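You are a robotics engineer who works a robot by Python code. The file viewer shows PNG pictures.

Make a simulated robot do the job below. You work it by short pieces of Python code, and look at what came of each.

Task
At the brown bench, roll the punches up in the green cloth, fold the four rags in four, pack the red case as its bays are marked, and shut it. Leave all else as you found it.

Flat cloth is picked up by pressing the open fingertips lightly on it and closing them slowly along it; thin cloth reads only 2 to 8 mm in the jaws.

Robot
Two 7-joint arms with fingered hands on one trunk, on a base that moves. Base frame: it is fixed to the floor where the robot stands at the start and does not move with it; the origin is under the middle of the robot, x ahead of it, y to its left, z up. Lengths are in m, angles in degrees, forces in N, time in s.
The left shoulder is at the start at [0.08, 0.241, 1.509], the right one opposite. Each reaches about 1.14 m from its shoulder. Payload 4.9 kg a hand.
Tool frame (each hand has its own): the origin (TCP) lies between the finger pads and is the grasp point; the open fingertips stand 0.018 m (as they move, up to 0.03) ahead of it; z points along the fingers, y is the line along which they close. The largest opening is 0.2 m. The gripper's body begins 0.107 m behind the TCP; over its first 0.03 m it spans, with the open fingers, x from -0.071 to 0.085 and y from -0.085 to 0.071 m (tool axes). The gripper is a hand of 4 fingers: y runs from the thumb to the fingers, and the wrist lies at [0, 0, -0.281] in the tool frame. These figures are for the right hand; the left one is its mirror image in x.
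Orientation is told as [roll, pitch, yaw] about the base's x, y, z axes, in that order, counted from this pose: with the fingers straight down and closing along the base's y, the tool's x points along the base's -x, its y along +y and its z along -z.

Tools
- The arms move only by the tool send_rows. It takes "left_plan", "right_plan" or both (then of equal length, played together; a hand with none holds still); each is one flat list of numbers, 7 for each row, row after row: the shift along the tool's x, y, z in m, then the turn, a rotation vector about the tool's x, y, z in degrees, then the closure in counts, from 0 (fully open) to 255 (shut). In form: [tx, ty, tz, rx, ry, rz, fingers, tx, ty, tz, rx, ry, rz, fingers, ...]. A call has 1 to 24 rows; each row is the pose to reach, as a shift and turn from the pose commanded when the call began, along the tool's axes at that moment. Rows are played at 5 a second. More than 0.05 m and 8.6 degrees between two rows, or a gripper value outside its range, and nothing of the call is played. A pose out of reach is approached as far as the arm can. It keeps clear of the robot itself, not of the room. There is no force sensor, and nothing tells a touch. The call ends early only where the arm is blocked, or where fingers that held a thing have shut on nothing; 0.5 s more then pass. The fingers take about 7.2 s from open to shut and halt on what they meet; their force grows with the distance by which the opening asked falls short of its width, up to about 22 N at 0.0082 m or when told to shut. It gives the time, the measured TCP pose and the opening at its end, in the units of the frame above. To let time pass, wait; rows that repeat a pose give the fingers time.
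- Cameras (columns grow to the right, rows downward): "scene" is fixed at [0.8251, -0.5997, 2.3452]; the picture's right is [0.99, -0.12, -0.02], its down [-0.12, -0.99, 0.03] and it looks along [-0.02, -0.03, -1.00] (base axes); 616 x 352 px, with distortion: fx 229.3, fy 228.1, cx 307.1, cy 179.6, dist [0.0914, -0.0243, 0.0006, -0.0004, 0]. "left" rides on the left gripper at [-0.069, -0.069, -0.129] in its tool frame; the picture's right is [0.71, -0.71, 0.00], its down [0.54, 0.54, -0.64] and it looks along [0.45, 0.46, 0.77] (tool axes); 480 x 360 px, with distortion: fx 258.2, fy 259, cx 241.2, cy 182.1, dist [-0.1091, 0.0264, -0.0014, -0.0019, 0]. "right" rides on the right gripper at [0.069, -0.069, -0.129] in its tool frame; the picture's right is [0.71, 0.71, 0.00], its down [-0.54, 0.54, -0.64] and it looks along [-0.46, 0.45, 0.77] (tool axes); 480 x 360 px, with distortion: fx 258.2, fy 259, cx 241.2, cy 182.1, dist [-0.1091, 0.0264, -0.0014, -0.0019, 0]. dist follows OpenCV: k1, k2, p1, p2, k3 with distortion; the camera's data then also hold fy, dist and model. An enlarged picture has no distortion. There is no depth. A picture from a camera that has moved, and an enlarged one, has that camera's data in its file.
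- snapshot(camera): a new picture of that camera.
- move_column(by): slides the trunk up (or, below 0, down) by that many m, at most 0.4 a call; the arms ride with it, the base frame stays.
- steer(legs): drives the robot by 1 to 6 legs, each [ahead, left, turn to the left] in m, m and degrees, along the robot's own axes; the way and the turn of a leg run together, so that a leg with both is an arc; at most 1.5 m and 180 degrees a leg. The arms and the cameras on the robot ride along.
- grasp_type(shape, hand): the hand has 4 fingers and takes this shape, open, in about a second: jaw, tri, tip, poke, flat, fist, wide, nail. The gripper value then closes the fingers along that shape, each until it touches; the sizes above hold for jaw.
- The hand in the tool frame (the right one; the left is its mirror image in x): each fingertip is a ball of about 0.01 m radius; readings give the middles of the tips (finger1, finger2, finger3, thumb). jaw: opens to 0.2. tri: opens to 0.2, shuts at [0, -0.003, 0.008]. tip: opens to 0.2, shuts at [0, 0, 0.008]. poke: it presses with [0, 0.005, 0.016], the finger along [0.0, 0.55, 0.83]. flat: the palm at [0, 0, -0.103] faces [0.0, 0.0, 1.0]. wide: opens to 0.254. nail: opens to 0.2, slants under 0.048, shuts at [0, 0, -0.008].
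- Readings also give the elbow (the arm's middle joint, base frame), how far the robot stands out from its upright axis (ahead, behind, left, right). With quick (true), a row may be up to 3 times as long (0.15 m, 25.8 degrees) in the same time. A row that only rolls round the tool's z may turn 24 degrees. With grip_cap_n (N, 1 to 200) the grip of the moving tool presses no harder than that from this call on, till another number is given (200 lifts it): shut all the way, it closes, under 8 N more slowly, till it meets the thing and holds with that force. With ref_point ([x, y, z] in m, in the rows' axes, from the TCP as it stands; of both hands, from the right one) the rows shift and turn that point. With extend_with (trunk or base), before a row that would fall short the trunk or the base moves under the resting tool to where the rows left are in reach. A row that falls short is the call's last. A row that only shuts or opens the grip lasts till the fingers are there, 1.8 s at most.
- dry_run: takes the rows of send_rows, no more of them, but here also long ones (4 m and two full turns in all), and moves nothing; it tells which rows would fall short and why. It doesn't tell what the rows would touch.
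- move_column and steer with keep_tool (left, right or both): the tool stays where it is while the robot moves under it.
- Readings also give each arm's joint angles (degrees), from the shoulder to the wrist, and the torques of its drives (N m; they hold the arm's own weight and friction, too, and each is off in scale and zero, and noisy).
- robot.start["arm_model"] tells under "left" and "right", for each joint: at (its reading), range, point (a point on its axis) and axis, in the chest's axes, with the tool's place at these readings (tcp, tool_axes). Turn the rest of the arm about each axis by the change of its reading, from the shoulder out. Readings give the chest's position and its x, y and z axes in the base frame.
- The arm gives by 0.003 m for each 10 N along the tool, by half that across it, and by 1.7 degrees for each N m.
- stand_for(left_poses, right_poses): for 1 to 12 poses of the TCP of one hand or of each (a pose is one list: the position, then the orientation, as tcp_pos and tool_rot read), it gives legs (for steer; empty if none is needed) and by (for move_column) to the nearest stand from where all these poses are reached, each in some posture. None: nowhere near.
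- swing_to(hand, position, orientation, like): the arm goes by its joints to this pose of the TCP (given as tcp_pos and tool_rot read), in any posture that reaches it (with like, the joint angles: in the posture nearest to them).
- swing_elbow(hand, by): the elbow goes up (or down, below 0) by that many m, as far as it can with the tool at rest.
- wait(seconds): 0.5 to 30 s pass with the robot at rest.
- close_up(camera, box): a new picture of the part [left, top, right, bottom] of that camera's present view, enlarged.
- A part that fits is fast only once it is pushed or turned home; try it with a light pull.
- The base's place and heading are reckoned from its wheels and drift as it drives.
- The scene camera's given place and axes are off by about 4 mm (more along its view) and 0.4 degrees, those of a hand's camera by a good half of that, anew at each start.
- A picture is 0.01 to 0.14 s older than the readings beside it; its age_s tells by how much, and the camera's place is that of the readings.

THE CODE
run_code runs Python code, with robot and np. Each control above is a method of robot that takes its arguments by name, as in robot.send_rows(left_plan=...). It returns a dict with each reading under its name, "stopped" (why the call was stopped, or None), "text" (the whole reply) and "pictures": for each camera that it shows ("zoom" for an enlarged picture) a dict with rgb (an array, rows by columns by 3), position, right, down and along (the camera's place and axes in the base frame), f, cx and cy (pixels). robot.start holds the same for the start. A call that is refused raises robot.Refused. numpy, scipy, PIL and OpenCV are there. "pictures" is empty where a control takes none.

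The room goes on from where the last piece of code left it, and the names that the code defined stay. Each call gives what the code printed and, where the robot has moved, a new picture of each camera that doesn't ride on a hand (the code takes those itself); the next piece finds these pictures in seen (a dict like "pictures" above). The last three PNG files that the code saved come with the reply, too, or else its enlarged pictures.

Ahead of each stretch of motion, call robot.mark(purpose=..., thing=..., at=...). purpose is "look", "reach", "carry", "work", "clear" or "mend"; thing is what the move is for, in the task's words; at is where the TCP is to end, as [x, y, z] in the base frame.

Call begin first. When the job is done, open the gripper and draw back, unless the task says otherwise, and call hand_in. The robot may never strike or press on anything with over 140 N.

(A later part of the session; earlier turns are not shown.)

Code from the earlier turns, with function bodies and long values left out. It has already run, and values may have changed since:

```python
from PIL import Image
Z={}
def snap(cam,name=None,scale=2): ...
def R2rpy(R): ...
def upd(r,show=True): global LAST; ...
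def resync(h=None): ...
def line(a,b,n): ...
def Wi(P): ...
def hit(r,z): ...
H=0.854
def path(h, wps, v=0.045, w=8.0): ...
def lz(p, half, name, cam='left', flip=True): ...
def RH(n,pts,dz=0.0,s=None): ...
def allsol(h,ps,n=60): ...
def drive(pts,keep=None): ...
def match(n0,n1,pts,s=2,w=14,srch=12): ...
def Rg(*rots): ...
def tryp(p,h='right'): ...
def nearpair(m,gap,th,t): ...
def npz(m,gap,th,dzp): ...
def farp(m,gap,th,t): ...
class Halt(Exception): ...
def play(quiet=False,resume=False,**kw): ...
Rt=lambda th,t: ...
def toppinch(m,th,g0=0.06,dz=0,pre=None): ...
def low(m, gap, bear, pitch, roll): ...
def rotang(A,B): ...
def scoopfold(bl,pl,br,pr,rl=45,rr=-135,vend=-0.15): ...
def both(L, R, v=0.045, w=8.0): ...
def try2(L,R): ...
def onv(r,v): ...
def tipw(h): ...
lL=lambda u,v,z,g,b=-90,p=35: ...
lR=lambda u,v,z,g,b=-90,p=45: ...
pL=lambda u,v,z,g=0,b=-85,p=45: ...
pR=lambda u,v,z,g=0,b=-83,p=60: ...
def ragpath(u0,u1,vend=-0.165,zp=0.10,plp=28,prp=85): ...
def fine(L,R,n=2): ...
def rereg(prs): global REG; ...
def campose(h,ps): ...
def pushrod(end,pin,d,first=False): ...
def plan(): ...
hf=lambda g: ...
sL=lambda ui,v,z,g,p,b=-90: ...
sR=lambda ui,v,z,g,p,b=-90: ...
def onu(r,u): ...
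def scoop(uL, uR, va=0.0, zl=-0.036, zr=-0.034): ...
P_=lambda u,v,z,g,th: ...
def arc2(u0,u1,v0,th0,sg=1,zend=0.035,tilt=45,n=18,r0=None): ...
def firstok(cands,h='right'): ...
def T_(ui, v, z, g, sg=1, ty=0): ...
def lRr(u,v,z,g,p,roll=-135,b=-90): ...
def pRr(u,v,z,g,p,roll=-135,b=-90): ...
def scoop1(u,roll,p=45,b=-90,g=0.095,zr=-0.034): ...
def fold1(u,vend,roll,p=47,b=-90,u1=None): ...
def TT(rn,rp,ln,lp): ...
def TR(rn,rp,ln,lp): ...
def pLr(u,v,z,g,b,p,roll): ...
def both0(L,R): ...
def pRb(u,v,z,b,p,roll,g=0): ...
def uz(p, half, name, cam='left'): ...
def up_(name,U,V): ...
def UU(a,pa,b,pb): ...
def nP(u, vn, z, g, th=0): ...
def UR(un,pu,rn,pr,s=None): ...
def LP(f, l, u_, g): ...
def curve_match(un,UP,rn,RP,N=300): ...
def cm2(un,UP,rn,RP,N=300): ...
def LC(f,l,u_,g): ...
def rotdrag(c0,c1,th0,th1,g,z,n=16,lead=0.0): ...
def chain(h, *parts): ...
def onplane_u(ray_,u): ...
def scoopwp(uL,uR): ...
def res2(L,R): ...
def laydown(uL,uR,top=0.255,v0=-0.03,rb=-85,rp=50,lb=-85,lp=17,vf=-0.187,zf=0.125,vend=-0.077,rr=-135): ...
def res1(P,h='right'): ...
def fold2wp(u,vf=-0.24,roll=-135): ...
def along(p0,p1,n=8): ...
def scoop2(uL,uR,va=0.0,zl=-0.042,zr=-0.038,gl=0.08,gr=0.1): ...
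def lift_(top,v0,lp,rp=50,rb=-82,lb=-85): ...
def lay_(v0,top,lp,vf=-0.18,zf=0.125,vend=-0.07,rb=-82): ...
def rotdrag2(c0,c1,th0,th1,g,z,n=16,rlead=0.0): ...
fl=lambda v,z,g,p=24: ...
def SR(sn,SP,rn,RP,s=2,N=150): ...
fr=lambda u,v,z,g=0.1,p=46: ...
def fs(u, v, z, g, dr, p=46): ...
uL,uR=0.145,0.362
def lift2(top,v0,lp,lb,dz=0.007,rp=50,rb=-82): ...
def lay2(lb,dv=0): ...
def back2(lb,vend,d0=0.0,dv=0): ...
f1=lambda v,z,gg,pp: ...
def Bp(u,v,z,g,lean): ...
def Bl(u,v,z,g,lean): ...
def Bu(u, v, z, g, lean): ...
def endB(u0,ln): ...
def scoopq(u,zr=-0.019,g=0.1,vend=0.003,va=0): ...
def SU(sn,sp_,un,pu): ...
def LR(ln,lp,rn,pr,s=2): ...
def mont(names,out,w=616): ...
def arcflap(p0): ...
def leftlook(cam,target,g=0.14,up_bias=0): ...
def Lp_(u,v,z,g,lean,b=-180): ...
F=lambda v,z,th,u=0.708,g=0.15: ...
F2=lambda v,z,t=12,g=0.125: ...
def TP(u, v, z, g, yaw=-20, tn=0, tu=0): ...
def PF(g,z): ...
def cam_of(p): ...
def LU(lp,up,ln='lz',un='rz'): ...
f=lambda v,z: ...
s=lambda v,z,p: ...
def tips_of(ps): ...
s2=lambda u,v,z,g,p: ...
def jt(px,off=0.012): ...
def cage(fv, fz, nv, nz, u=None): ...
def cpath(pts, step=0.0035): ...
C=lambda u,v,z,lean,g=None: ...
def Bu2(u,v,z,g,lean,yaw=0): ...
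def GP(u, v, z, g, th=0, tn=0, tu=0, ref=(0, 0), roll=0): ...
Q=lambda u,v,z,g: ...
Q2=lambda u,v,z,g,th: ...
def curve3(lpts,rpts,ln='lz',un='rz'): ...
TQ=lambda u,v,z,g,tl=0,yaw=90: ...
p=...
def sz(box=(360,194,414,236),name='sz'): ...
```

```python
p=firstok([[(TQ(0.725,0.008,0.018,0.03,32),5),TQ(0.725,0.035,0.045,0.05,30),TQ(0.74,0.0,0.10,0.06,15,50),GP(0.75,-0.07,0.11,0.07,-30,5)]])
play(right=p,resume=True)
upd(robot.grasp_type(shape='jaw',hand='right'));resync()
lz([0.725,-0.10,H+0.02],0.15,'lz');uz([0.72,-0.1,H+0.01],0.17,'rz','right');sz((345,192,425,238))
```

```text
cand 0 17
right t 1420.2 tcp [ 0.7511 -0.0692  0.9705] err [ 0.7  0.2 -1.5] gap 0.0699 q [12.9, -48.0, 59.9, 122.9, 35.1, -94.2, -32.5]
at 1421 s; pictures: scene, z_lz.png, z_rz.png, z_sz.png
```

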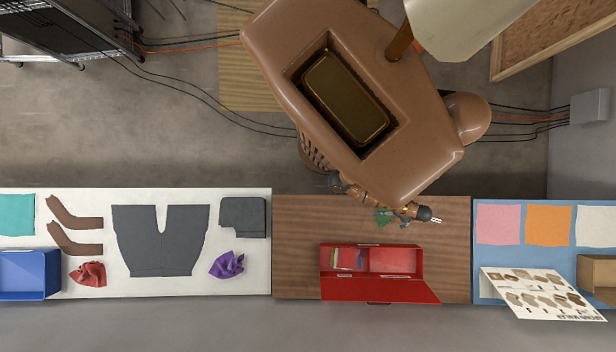

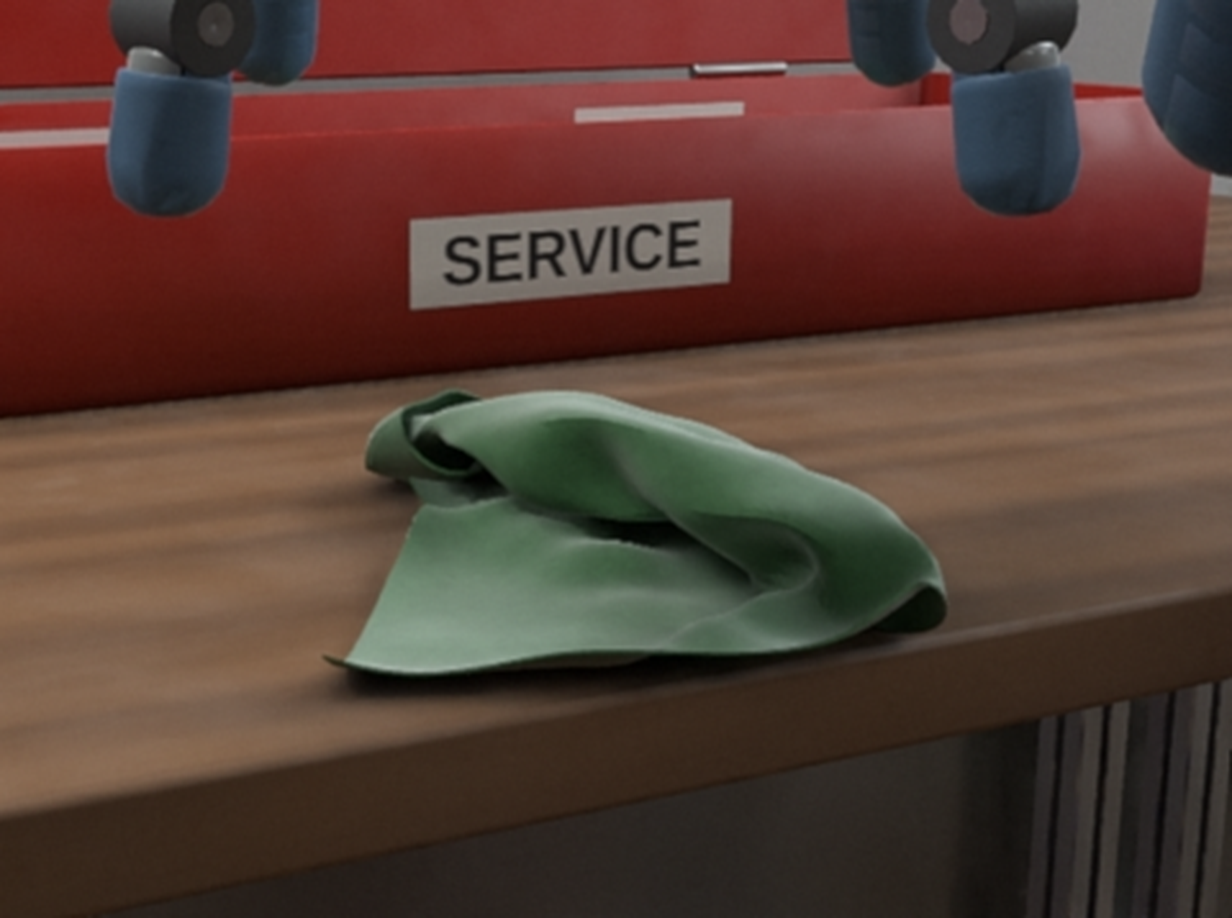

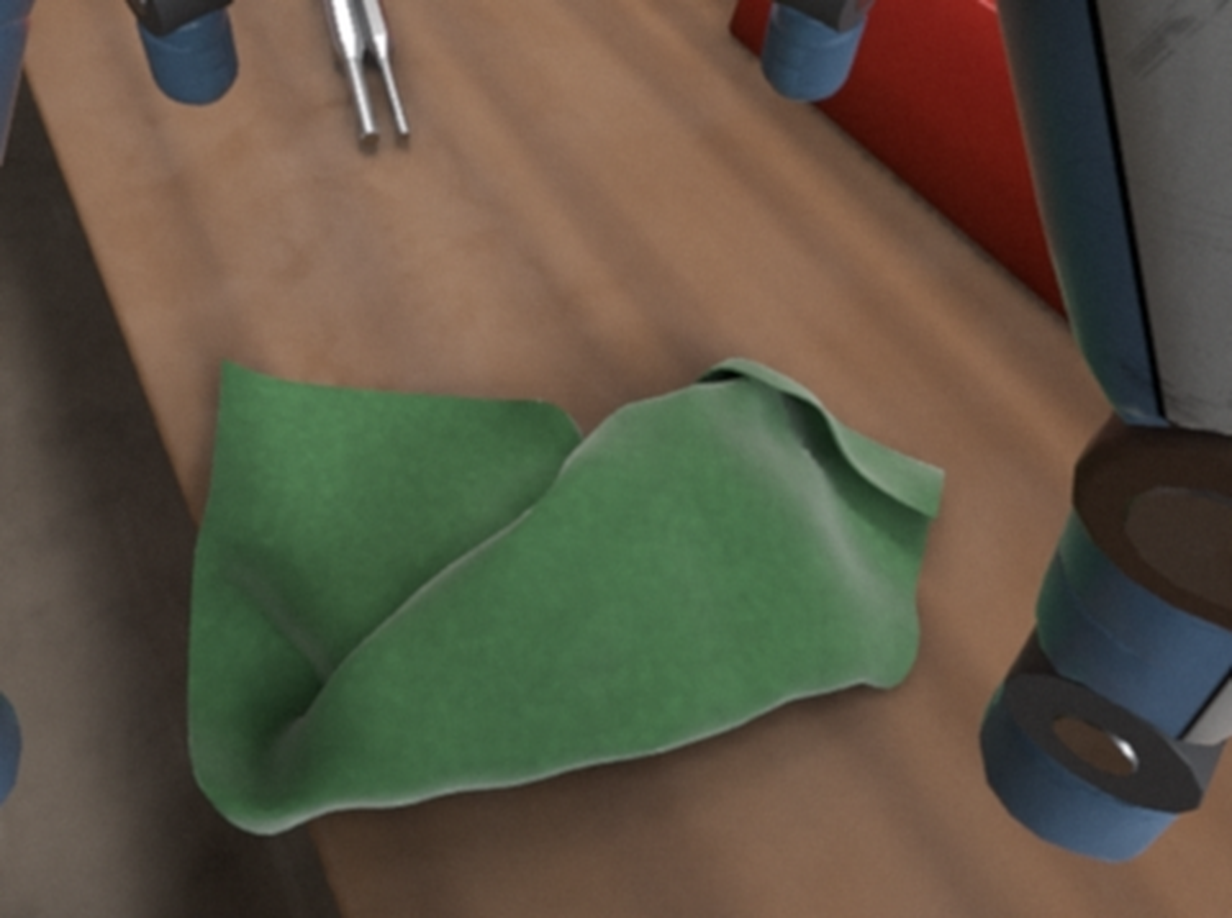

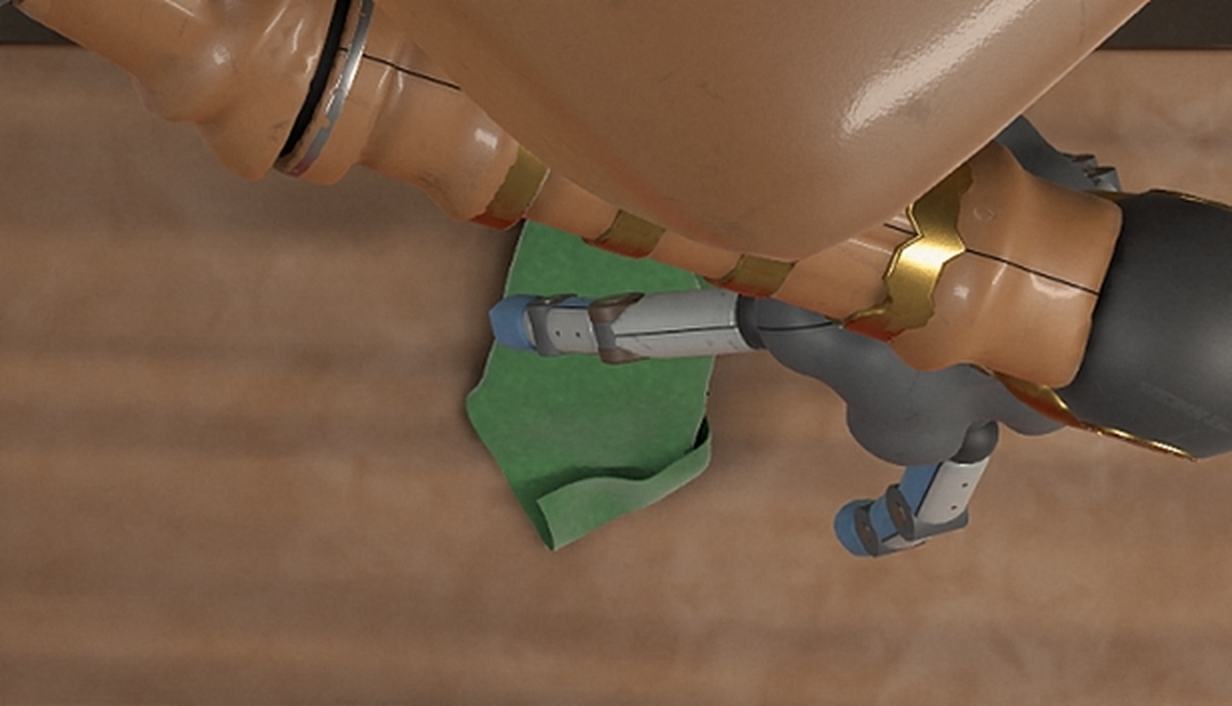

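```python
print(uL,uR)
for (u,v,z,b,pi) in [(0.85,0.02,0.03,-75,30),(0.85,-0.15,0.13,-70,20),(0.95,0.02,0.03,-65,30),(0.95,-0.1,0.13,-60,20)]:
    r=robot.stand_for(left_poses=[list(map(float,pL(u,v,z,0,b,pi)[0]))+list(map(float,R2rpy(pL(u,v,z,0,b,pi)[1])))])
    print(u,v,z,r['text'][:200])
```

```text
0.145 0.362
0.85 0.02 0.03 legs: [[0.075, -0.075, 0.0]]
by: -0.1
0.85 -0.15 0.13 legs: [[0.0, -0.075, 0.0]]
by: -0.4
0.95 0.02 0.03 legs: [[0.0, -0.075, 0.0]]
by: -0.2
0.95 -0.1 0.13 legs: [[0.075, -0.15, 0.0]]
by: -0.1
at 1421 s; pictures: scene
```

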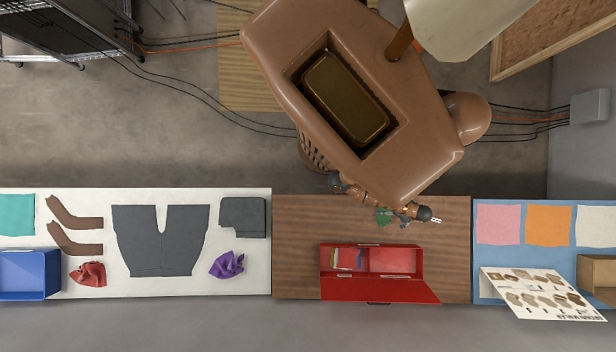

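```python
for p_,h_ in [((225,362),0.004),((380,393),0.003),((545,402),0.003),((580,435),0.003),((200,540),0.003),((190,740),0.006),((265,833),0.008),((330,680),0.015),((440,575),0.022),((555,480),0.025),((625,408),0.025),((735,360),0.02),((942,470),0.012),((935,515),0.015),((915,660),0.01),((800,700),0.012),((600,765),0.012),((400,803),0.012)]:
    print(p_,(Wi(hit(up_('rz',*p_),H+h_))-[0,0,H]).round(3))
LU((328,658),(225,362));LU((420,508),(545,402));LU((590,420),(555,480))
```

```text
(225, 362) [ 0.836 -0.031  0.004]
(380, 393) [ 0.803 -0.071  0.003]
(545, 402) [ 0.775 -0.118  0.003]
(580, 435) [ 0.76  -0.122  0.003]
(200, 540) [ 0.783 -0.005  0.003]
(190, 740) [0.734 0.012 0.006]
(265, 833) [0.707 0.003 0.008]
(330, 680) [ 0.728 -0.022  0.015]
(440, 575) [ 0.736 -0.057  0.022]
(555, 480) [ 0.744 -0.097  0.025]
(625, 408) [ 0.753 -0.129  0.025]
(735, 360) [ 0.753 -0.175  0.02 ]
(942, 470) [ 0.693 -0.214  0.012]
(935, 515) [ 0.684 -0.197  0.015]
(915, 660) [ 0.658 -0.163  0.01 ]
(800, 700) [ 0.666 -0.126  0.012]
(600, 765) [ 0.68  -0.072  0.012]
(400, 803) [ 0.697 -0.026  0.012]
(328, 658) (225, 362) [ 0.8328 -0.03    0.0058] 0.0016
(420, 508) (545, 402) [ 0.7709 -0.1137  0.0101] 0.0016
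(590, 420) (555, 480) [ 0.738  -0.0917  0.0335] 0.0032
at 1421 s; pictures: none, as the robot has not moved
```

```python
def zc(g):return np.interp(g,[0.0,0.07,0.14,0.2],[0.009,0.0105,0.0075,0.0055])
def XP(A,B,dA,dB,side=0):
    # finger2 at A, thumb at B; dA,dB: heights over first touch; side: tilt, + raises the near finger
    A=np.array(A,float);B=np.array(B,float);sp=np.linalg.norm(A-B);g=min(max(sp-0.019,0),0.2);th=np.degrees(np.arctan2(*(A-B)[::-1]))
    m=(A+B)/2;tu=np.degrees(np.arcsin(np.clip((dB-dA)/sp,-.5,.5)))
    return GP(m[0],m[1],zc(g)+(dA+dB)/2,g,th,-side,tu,(0,0),-45)
def xpath(keys,step=0.0055):
    out=[]
    for a,b in zip(keys[:-1],keys[1:]):
        a=np.array(a,float);b=np.array(b,float);sp=lambda x:np.hypot(x[0]-x[2],x[1]-x[3])
        n=int(max(1,np.ceil(abs(sp(a)-sp(b))/step),np.ceil(np.abs(a-b).max()/0.012)))
        for k in range(1,n+1):
            x=a+(b-a)*k/n;out.append(XP(x[0:2],x[2:4],x[4],x[5]))
    return out
k0=(0.793,-0.062,0.756,-0.078,-0.002,0.004)
print(tips_of(XP(k0[:2],k0[2:4],*k0[4:])).round(4))
p=path('right',[(XP(k0[:2],k0[2:4],0.05,0.055),24),(XP(k0[:2],k0[2:4],0.02,0.026),7),(XP(k0[:2],k0[2:4],*k0[4:]),3)])
p2=xpath([k0,(0.81,-0.058,0.70,-0.095,-0.002,0.005)])
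print(tryp(p+p2))
play(right=p+p2,resume=True);print(tipw('right'))
lz([0.725,-0.10,H+0.02],0.15,'lz');snap('right','r')
```

```text
[[ 0.7665 -0.0515  0.0105]
 [ 0.7928 -0.0621  0.0075]
 [ 0.7825 -0.0885  0.0105]
 [ 0.7562 -0.0779  0.0135]]
True
right t 1431.8 tcp [ 0.756  -0.0767  0.8732] err [ 0.5 -0.4  0.4] gap 0.0951 q [9.2, -45.4, 57.0, 108.5, 34.7, -84.2, -38.8]
[[ 0.7368 -0.022   0.0108]
 [ 0.8106 -0.058   0.0075]
 [ 0.7734 -0.1322  0.0111]
 [ 0.7005 -0.0945  0.0145]]
at 1432 s; pictures: scene, z_lz.png, s_r.png
```

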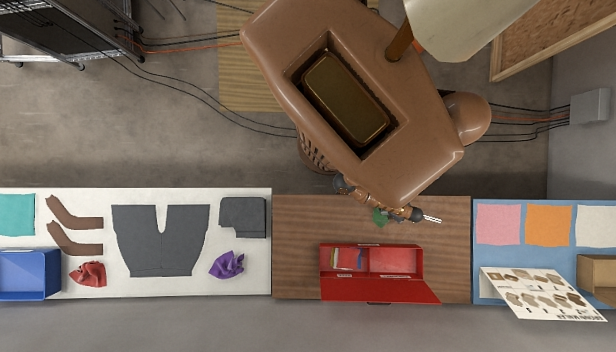

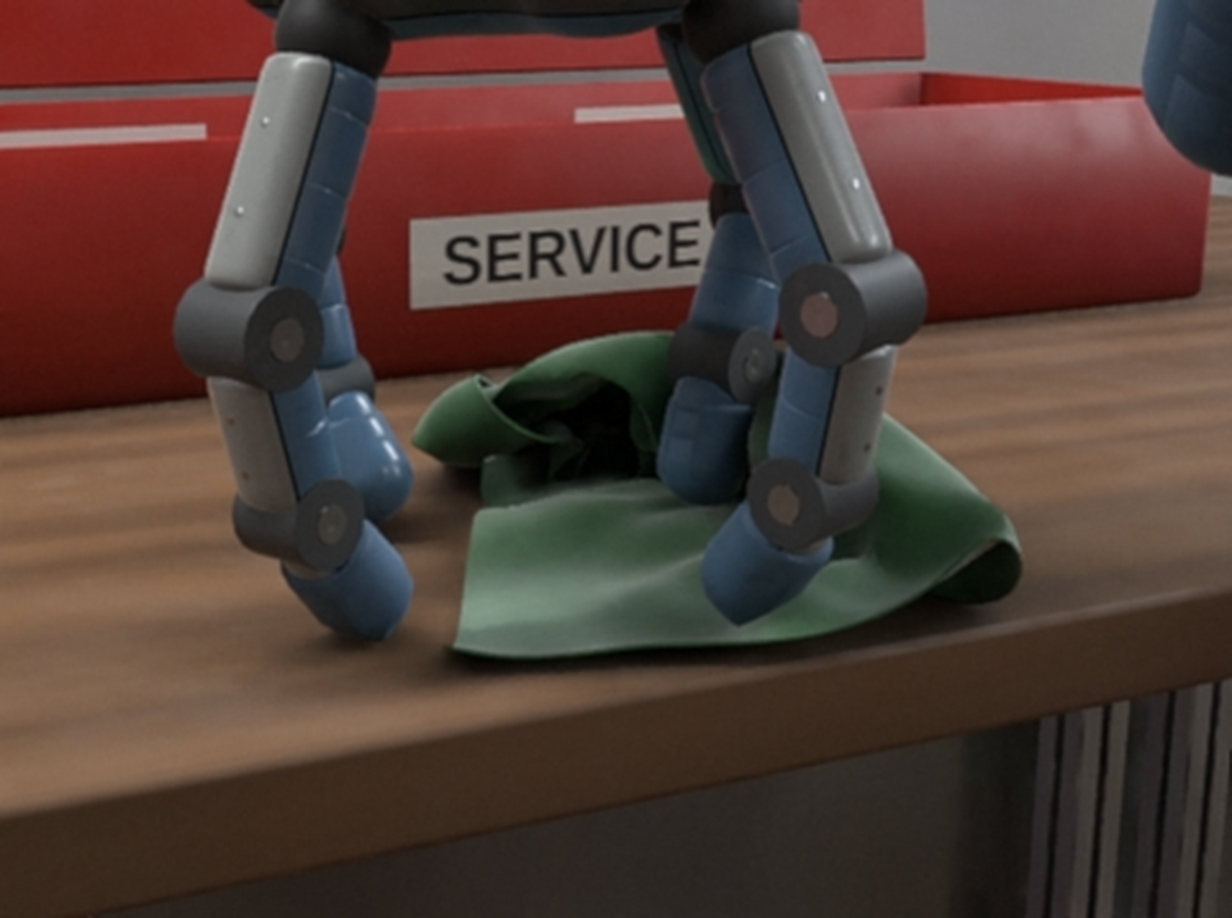

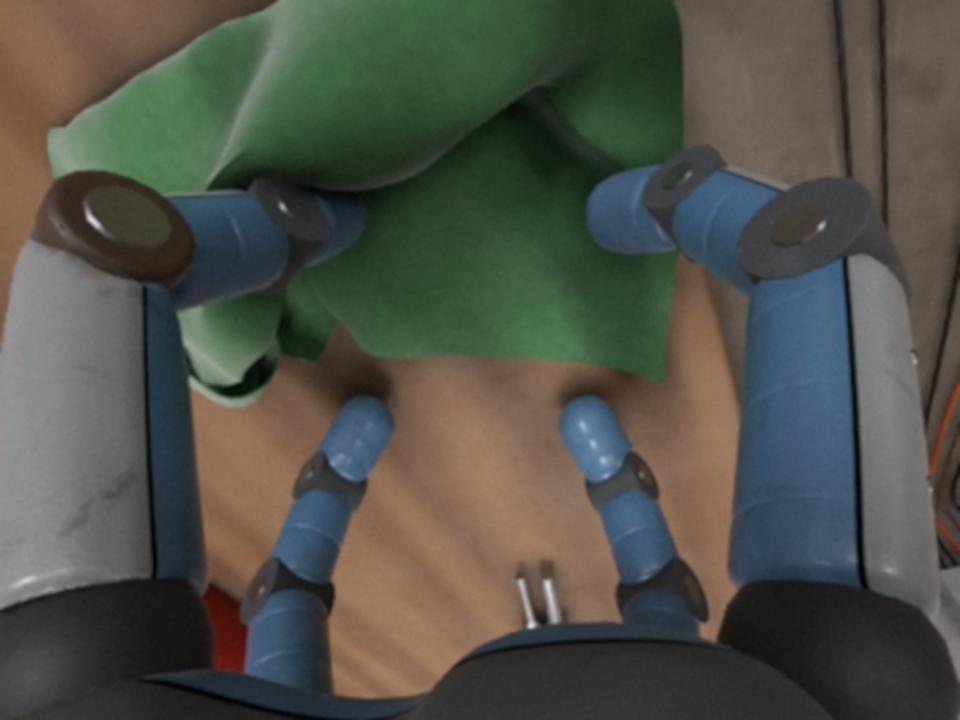

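```python
RH('r',[(665,378),(375,355),(340,325),(682,200),(682,20)],0.003,2)
def zc(g):return np.interp(g,[0.0,0.1,0.2],[0.007,0.0068,0.0055])
k1=(0.768,-0.058,0.703,-0.09,0.008,0.008);k2=(0.768,-0.058,0.703,-0.09,-0.004,0.005)
p=xpath([(0.81,-0.058,0.70,-0.095,0.001,0.008),(0.80,-0.058,0.702,-0.093,0.009,0.009),k1])+line(XP(k1[:2],k1[2:4],*k1[4:]),XP(k2[:2],k2[2:4],*k2[4:]),3)+xpath([k2,(0.80,-0.055,0.675,-0.10,-0.004,0.005)])
print(tryp(p));play(right=p,resume=True);print(tipw('right'))
lz([0.725,-0.10,H+0.02],0.15,'lz');snap('right','r')
```

```text
(665, 378) [ 0.8075 -0.0276]
(375, 355) [ 0.7542 -0.12  ]
(340, 325) [ 0.738  -0.1241]
(682, 200) [ 0.7441 -0.0059]
(682, 20) [0.6989 0.0062]
True
right t 1436.8 tcp [ 0.7387 -0.0785  0.873 ] err [ 0.5 -1.2  3.9] gap 0.1158 q [11.3, -47.0, 55.9, 108.9, 35.9, -82.2, -41.4]
[[ 0.7162 -0.0156  0.0109]
 [ 0.8075 -0.0531  0.0075]
 [ 0.7605 -0.1406  0.0116]
 [ 0.6758 -0.1013  0.0142]]
at 1437 s; pictures: scene, z_lz.png, s_r.png
```

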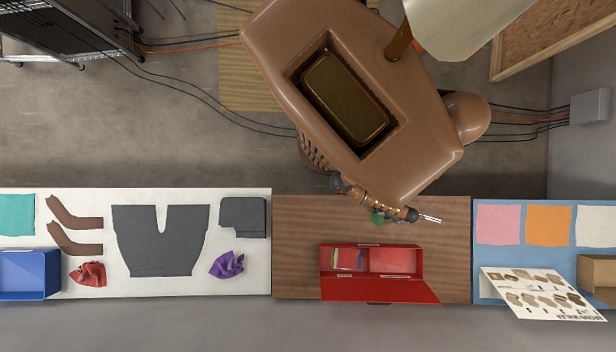

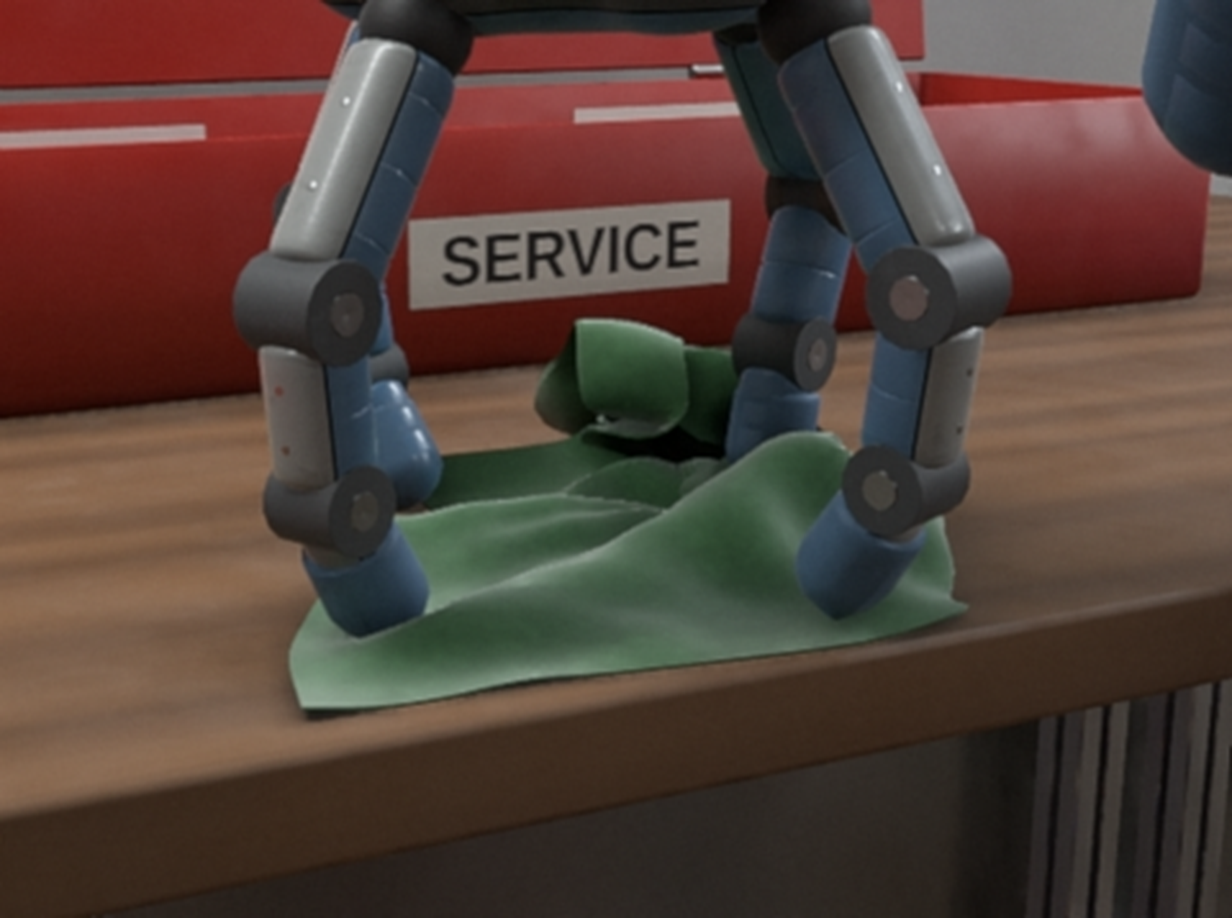

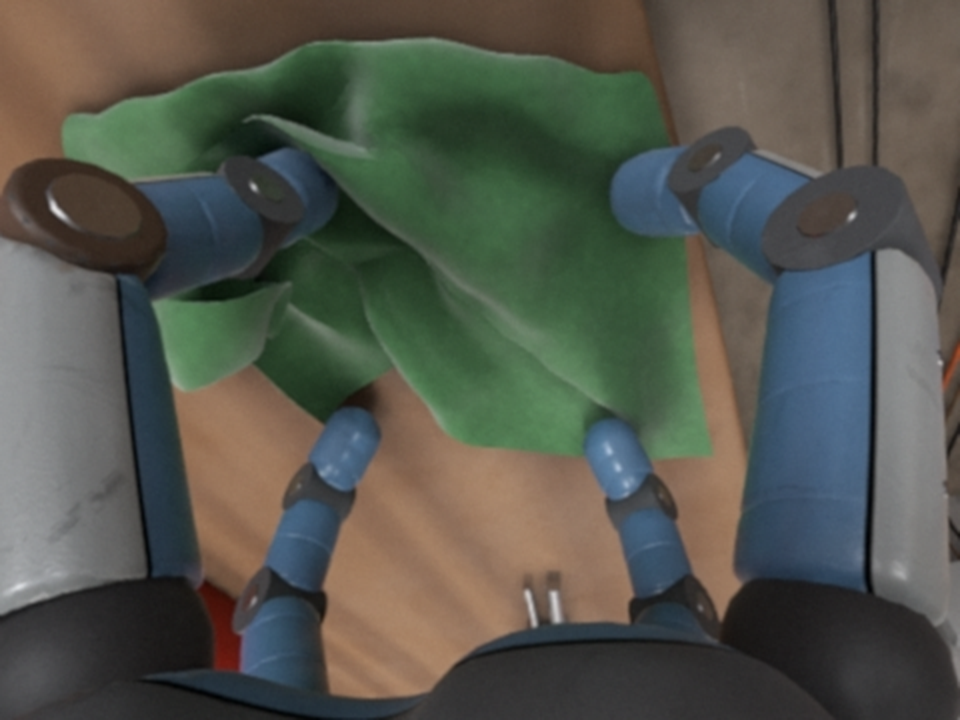

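```python
p=xpath([(0.80,-0.055,0.675,-0.10,-0.004,0.005),(0.81,-0.052,0.65,-0.10,-0.0025,0.006),(0.822,-0.05,0.609,-0.098,-0.0025,0.007)])
print(tryp(p));play(right=p,resume=True);print(tipw('right'))
lz([0.715,-0.10,H+0.02],0.16,'lz');snap('right','r');sz((345,192,425,238))
```

```text
True
right t 1440.8 tcp [ 0.7164 -0.0747  0.8709] err [ 0.4 -0.9  1.1] gap 0.1992 q [13.9, -49.2, 53.7, 109.6, 37.0, -79.6, -35.0]
[[ 0.6918  0.0321  0.0085]
 [ 0.8277 -0.0496  0.006 ]
 [ 0.7402 -0.1823  0.0092]
 [ 0.6088 -0.0996  0.0128]]
at 1441 s; pictures: scene, z_lz.png, s_r.png, z_sz.png
```

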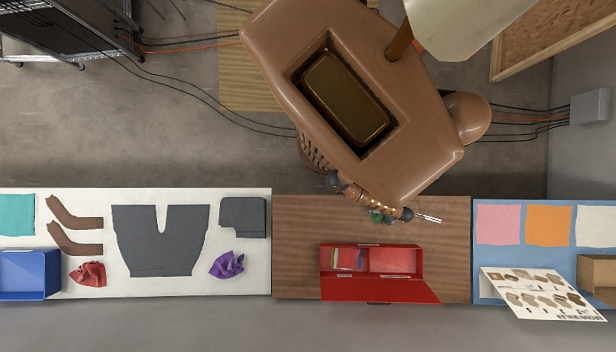

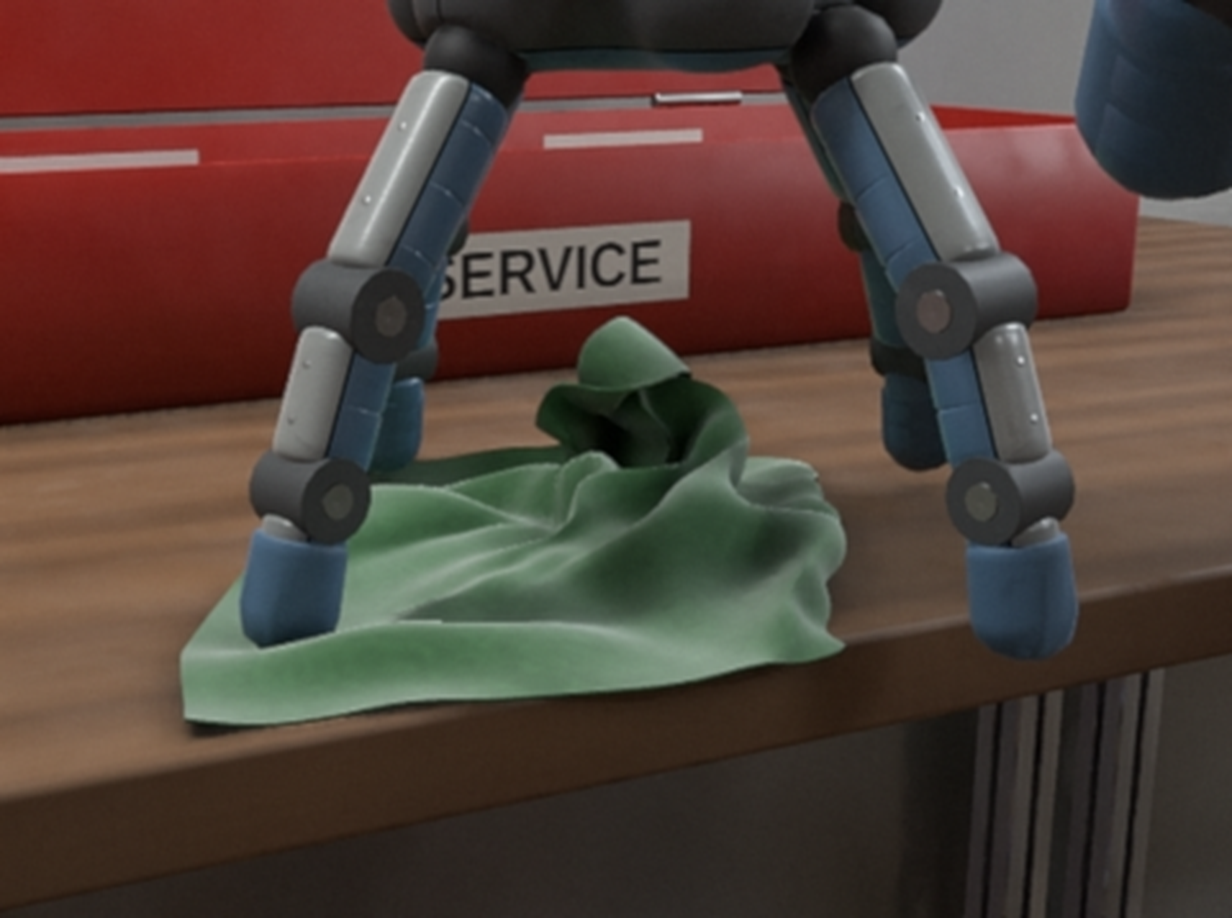

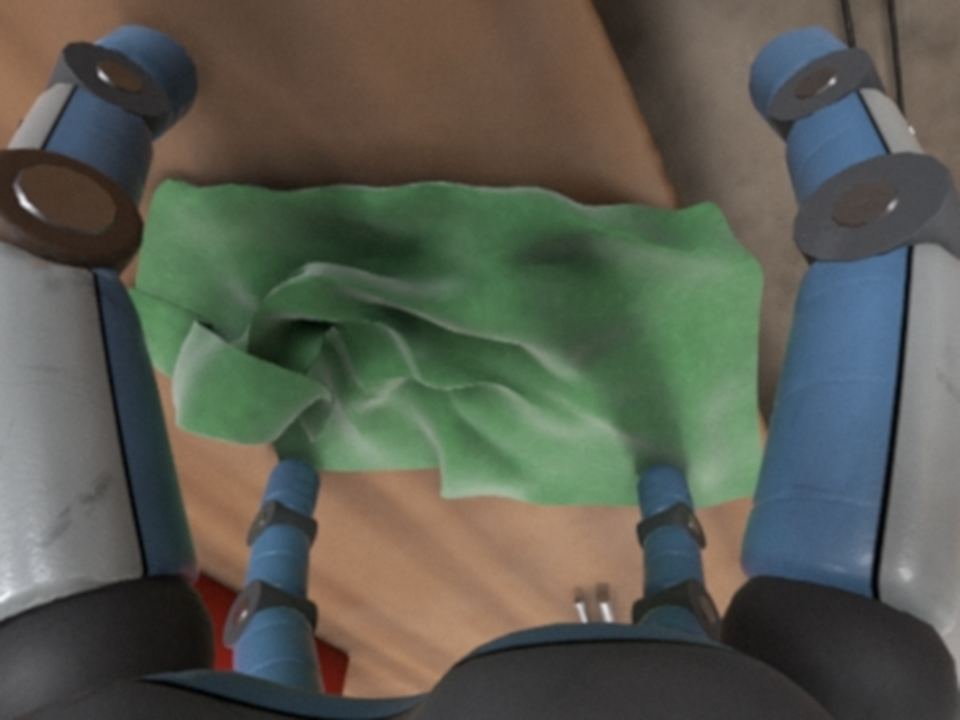

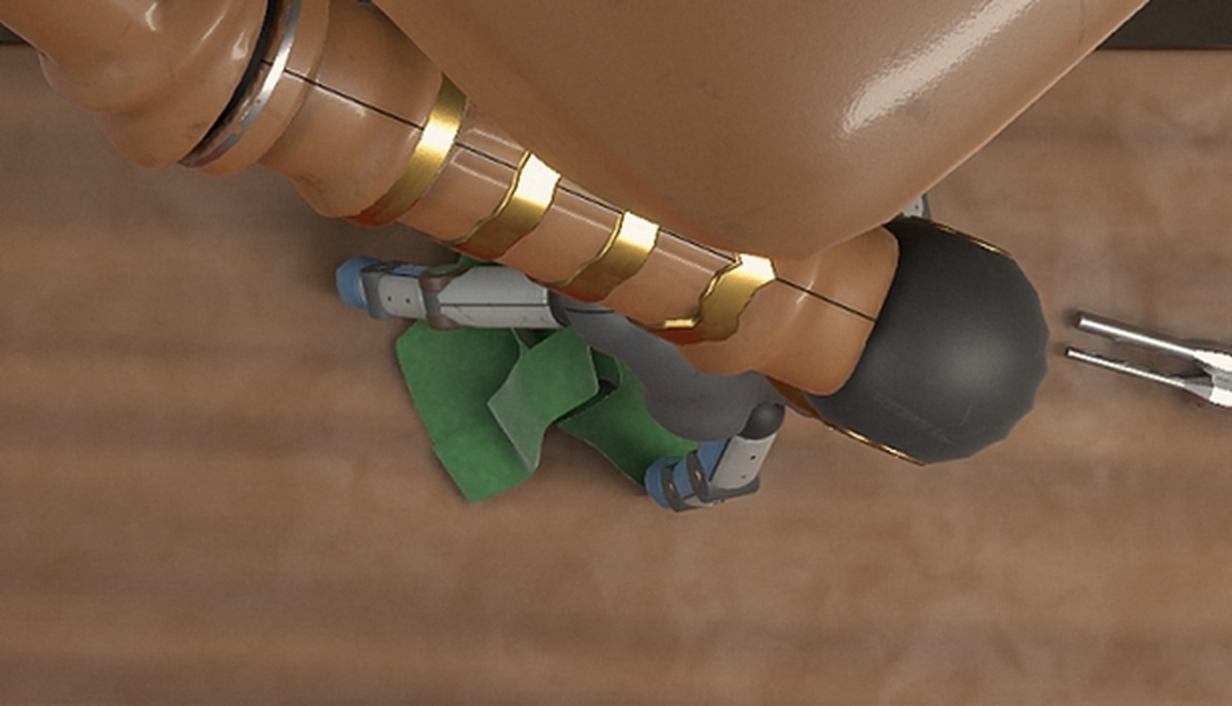

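```python
lz([0.69,-0.135,H+0.025],0.06,'lz');uz([0.69,-0.135,H+0.02],0.07,'rz','right')
```

```text
at 1441 s; pictures: z_lz.png, z_rz.png
```

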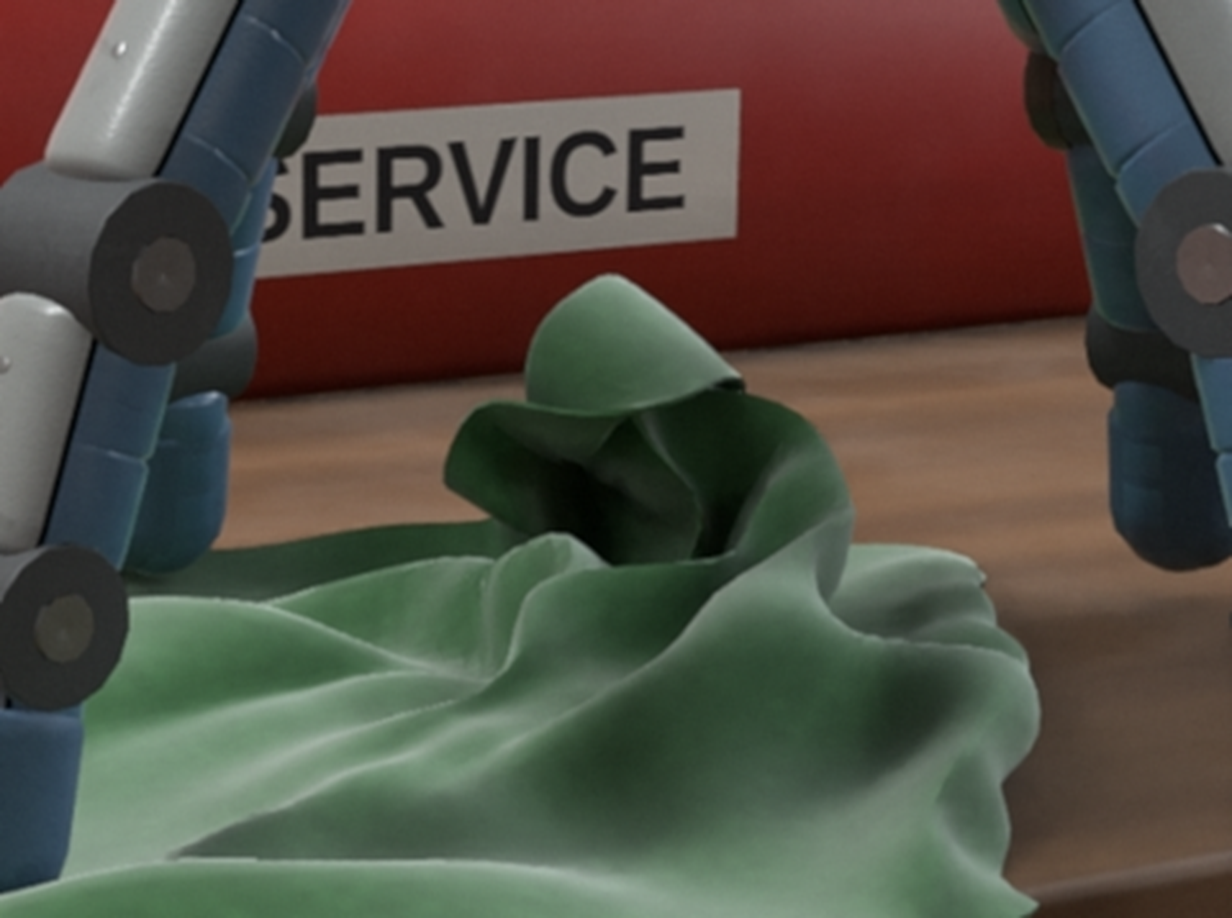

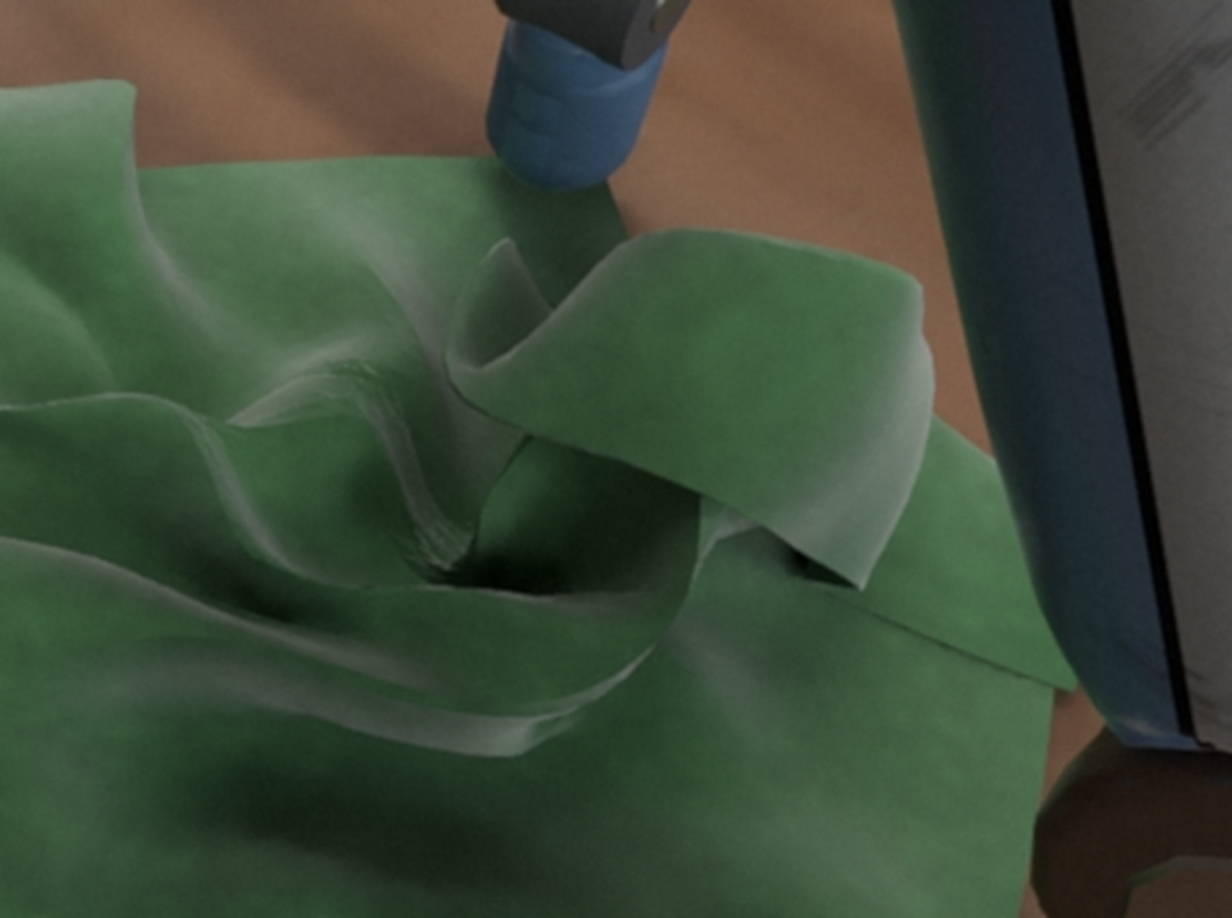

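```python
p=firstok([[(XP((0.822,-0.05),(0.609,-0.098),0.05,0.05),3),(XP((0.79,-0.13),(0.65,-0.14),0.085,0.085),12)]])
play(right=p,resume=True)
lz([0.715,-0.10,H+0.02],0.14,'lz');snap('right','r');uz([0.72,-0.11,H+0.0],0.15,'rz','right')
```

```text
cand 0 15
right t 1444.4 tcp [ 0.7199 -0.1358  0.9537] err [-0.2 -0.8  0.2] gap 0.1212 q [10.0, -52.8, 66.1, 111.9, 47.0, -85.5, -30.3]
at 1444 s; pictures: scene, z_lz.png, s_r.png, z_rz.png
```

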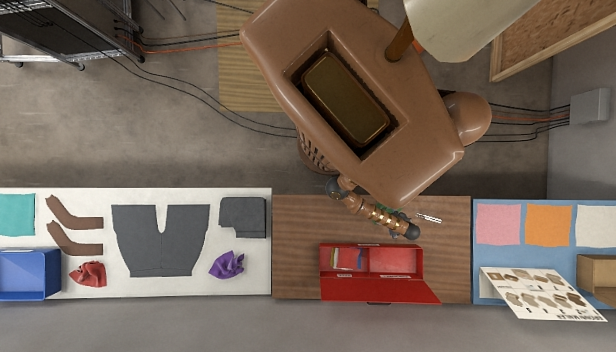

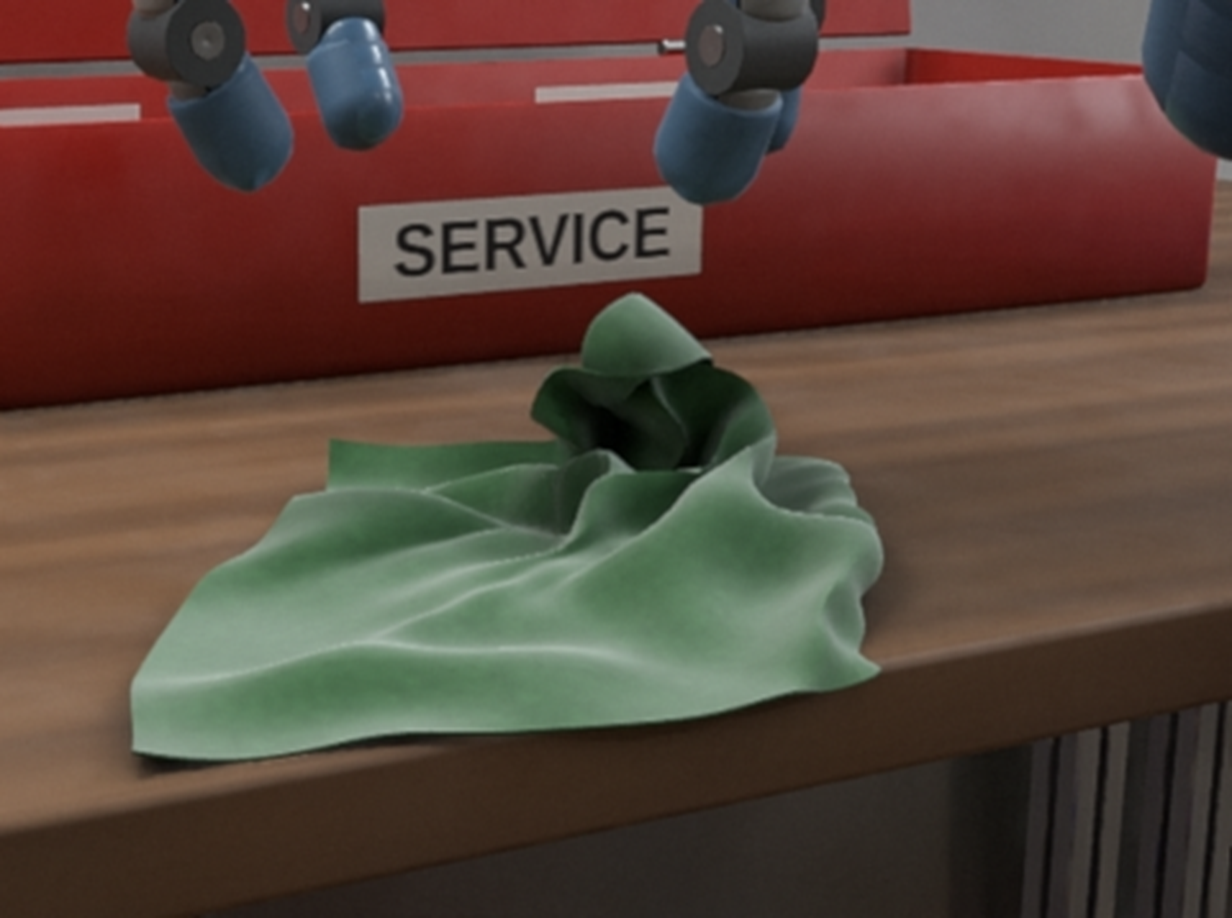

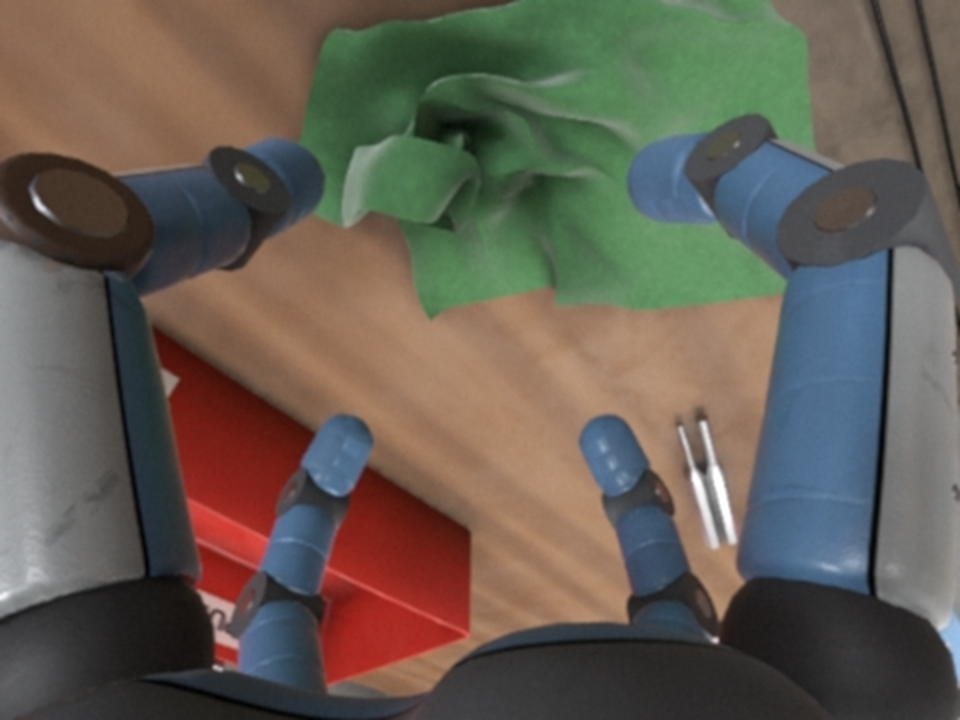

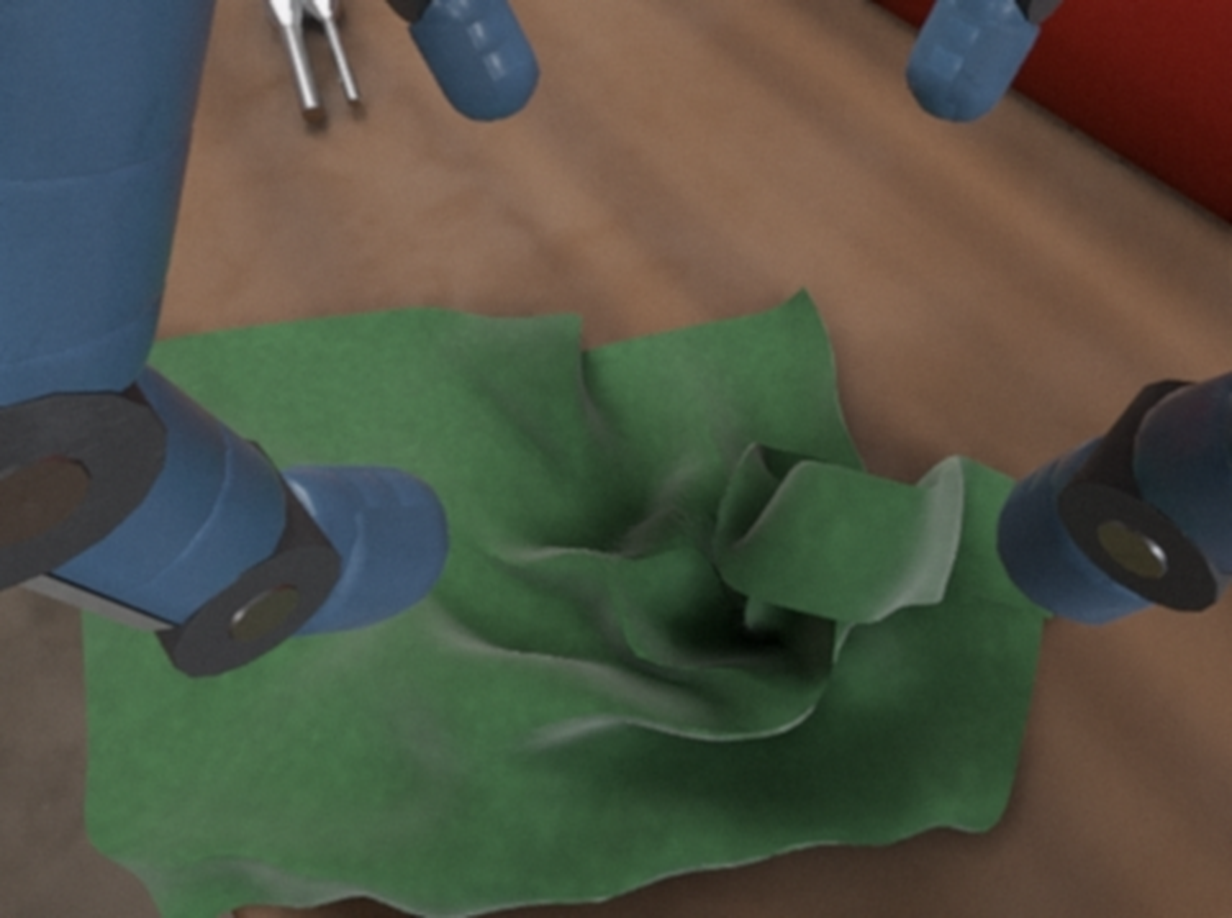

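```python
for p_,h_ in [((805,290),0.002),((775,355),0.002),((950,690),0.005),((1045,615),0.005),((1000,825),0.005),((755,630),0.005),((580,318),0.005),((160,915),0.002),((90,840),0.002)]:
    print(p_,(Wi(hit(up_('rz',*p_),H+h_))-[0,0,H]).round(3))
A0=Wi(hit(up_('rz',770,360),H+0.002))[:2];B0=Wi(hit(up_('rz',960,690),H+0.005))[:2];print(A0,B0)
print(tips_of(XP(A0,B0,-0.003,-0.001)).round(3))
```

```text
(805, 290) [ 0.746 -0.198  0.002]
(775, 355) [ 0.736 -0.175  0.002]
(950, 690) [ 0.647 -0.144  0.005]
(1045, 615) [ 0.643 -0.173  0.005]
(1000, 825) [ 0.625 -0.133  0.005]
(755, 630) [ 0.685 -0.12   0.005]
(580, 318) [ 0.781 -0.14   0.005]
(160, 915) [0.723 0.003 0.002]
(90, 840) [0.745 0.01  0.002]
[ 0.7358 -0.1731] [ 0.6459 -0.1461]
[[ 0.704 -0.115  0.005]
 [ 0.736 -0.173  0.004]
 [ 0.677 -0.204  0.005]
 [ 0.646 -0.146  0.006]]
at 1444 s; pictures: none, as the robot has not moved
```

```python
ka=(*A0,*B0,-0.0025,-0.001)
p=path('right',[(XP(A0,B0,0.03,0.03),5),(XP(A0,B0,-0.0025,-0.001),4)])+xpath([ka,(0.785,-0.18,0.63,-0.145,-0.0025,-0.001)])
print(tryp(p));play(right=p,resume=True);print(tipw('right'))
lz([0.715,-0.12,H+0.02],0.14,'lz');snap('right','r')
```

```text
True
right t 1449.1 tcp [ 0.7078 -0.1632  0.8694] err [ 0.1 -0.7  2.9] gap 0.1434 q [9.9, -45.7, 66.9, 98.3, 42.1, -79.7, -22.4]
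[[ 0.7273 -0.0839  0.0075]
 [ 0.7886 -0.1804  0.0073]
 [ 0.6891 -0.2431  0.0068]
 [ 0.6306 -0.1455  0.0069]]
at 1450 s; pictures: scene, z_lz.png, s_r.png
```

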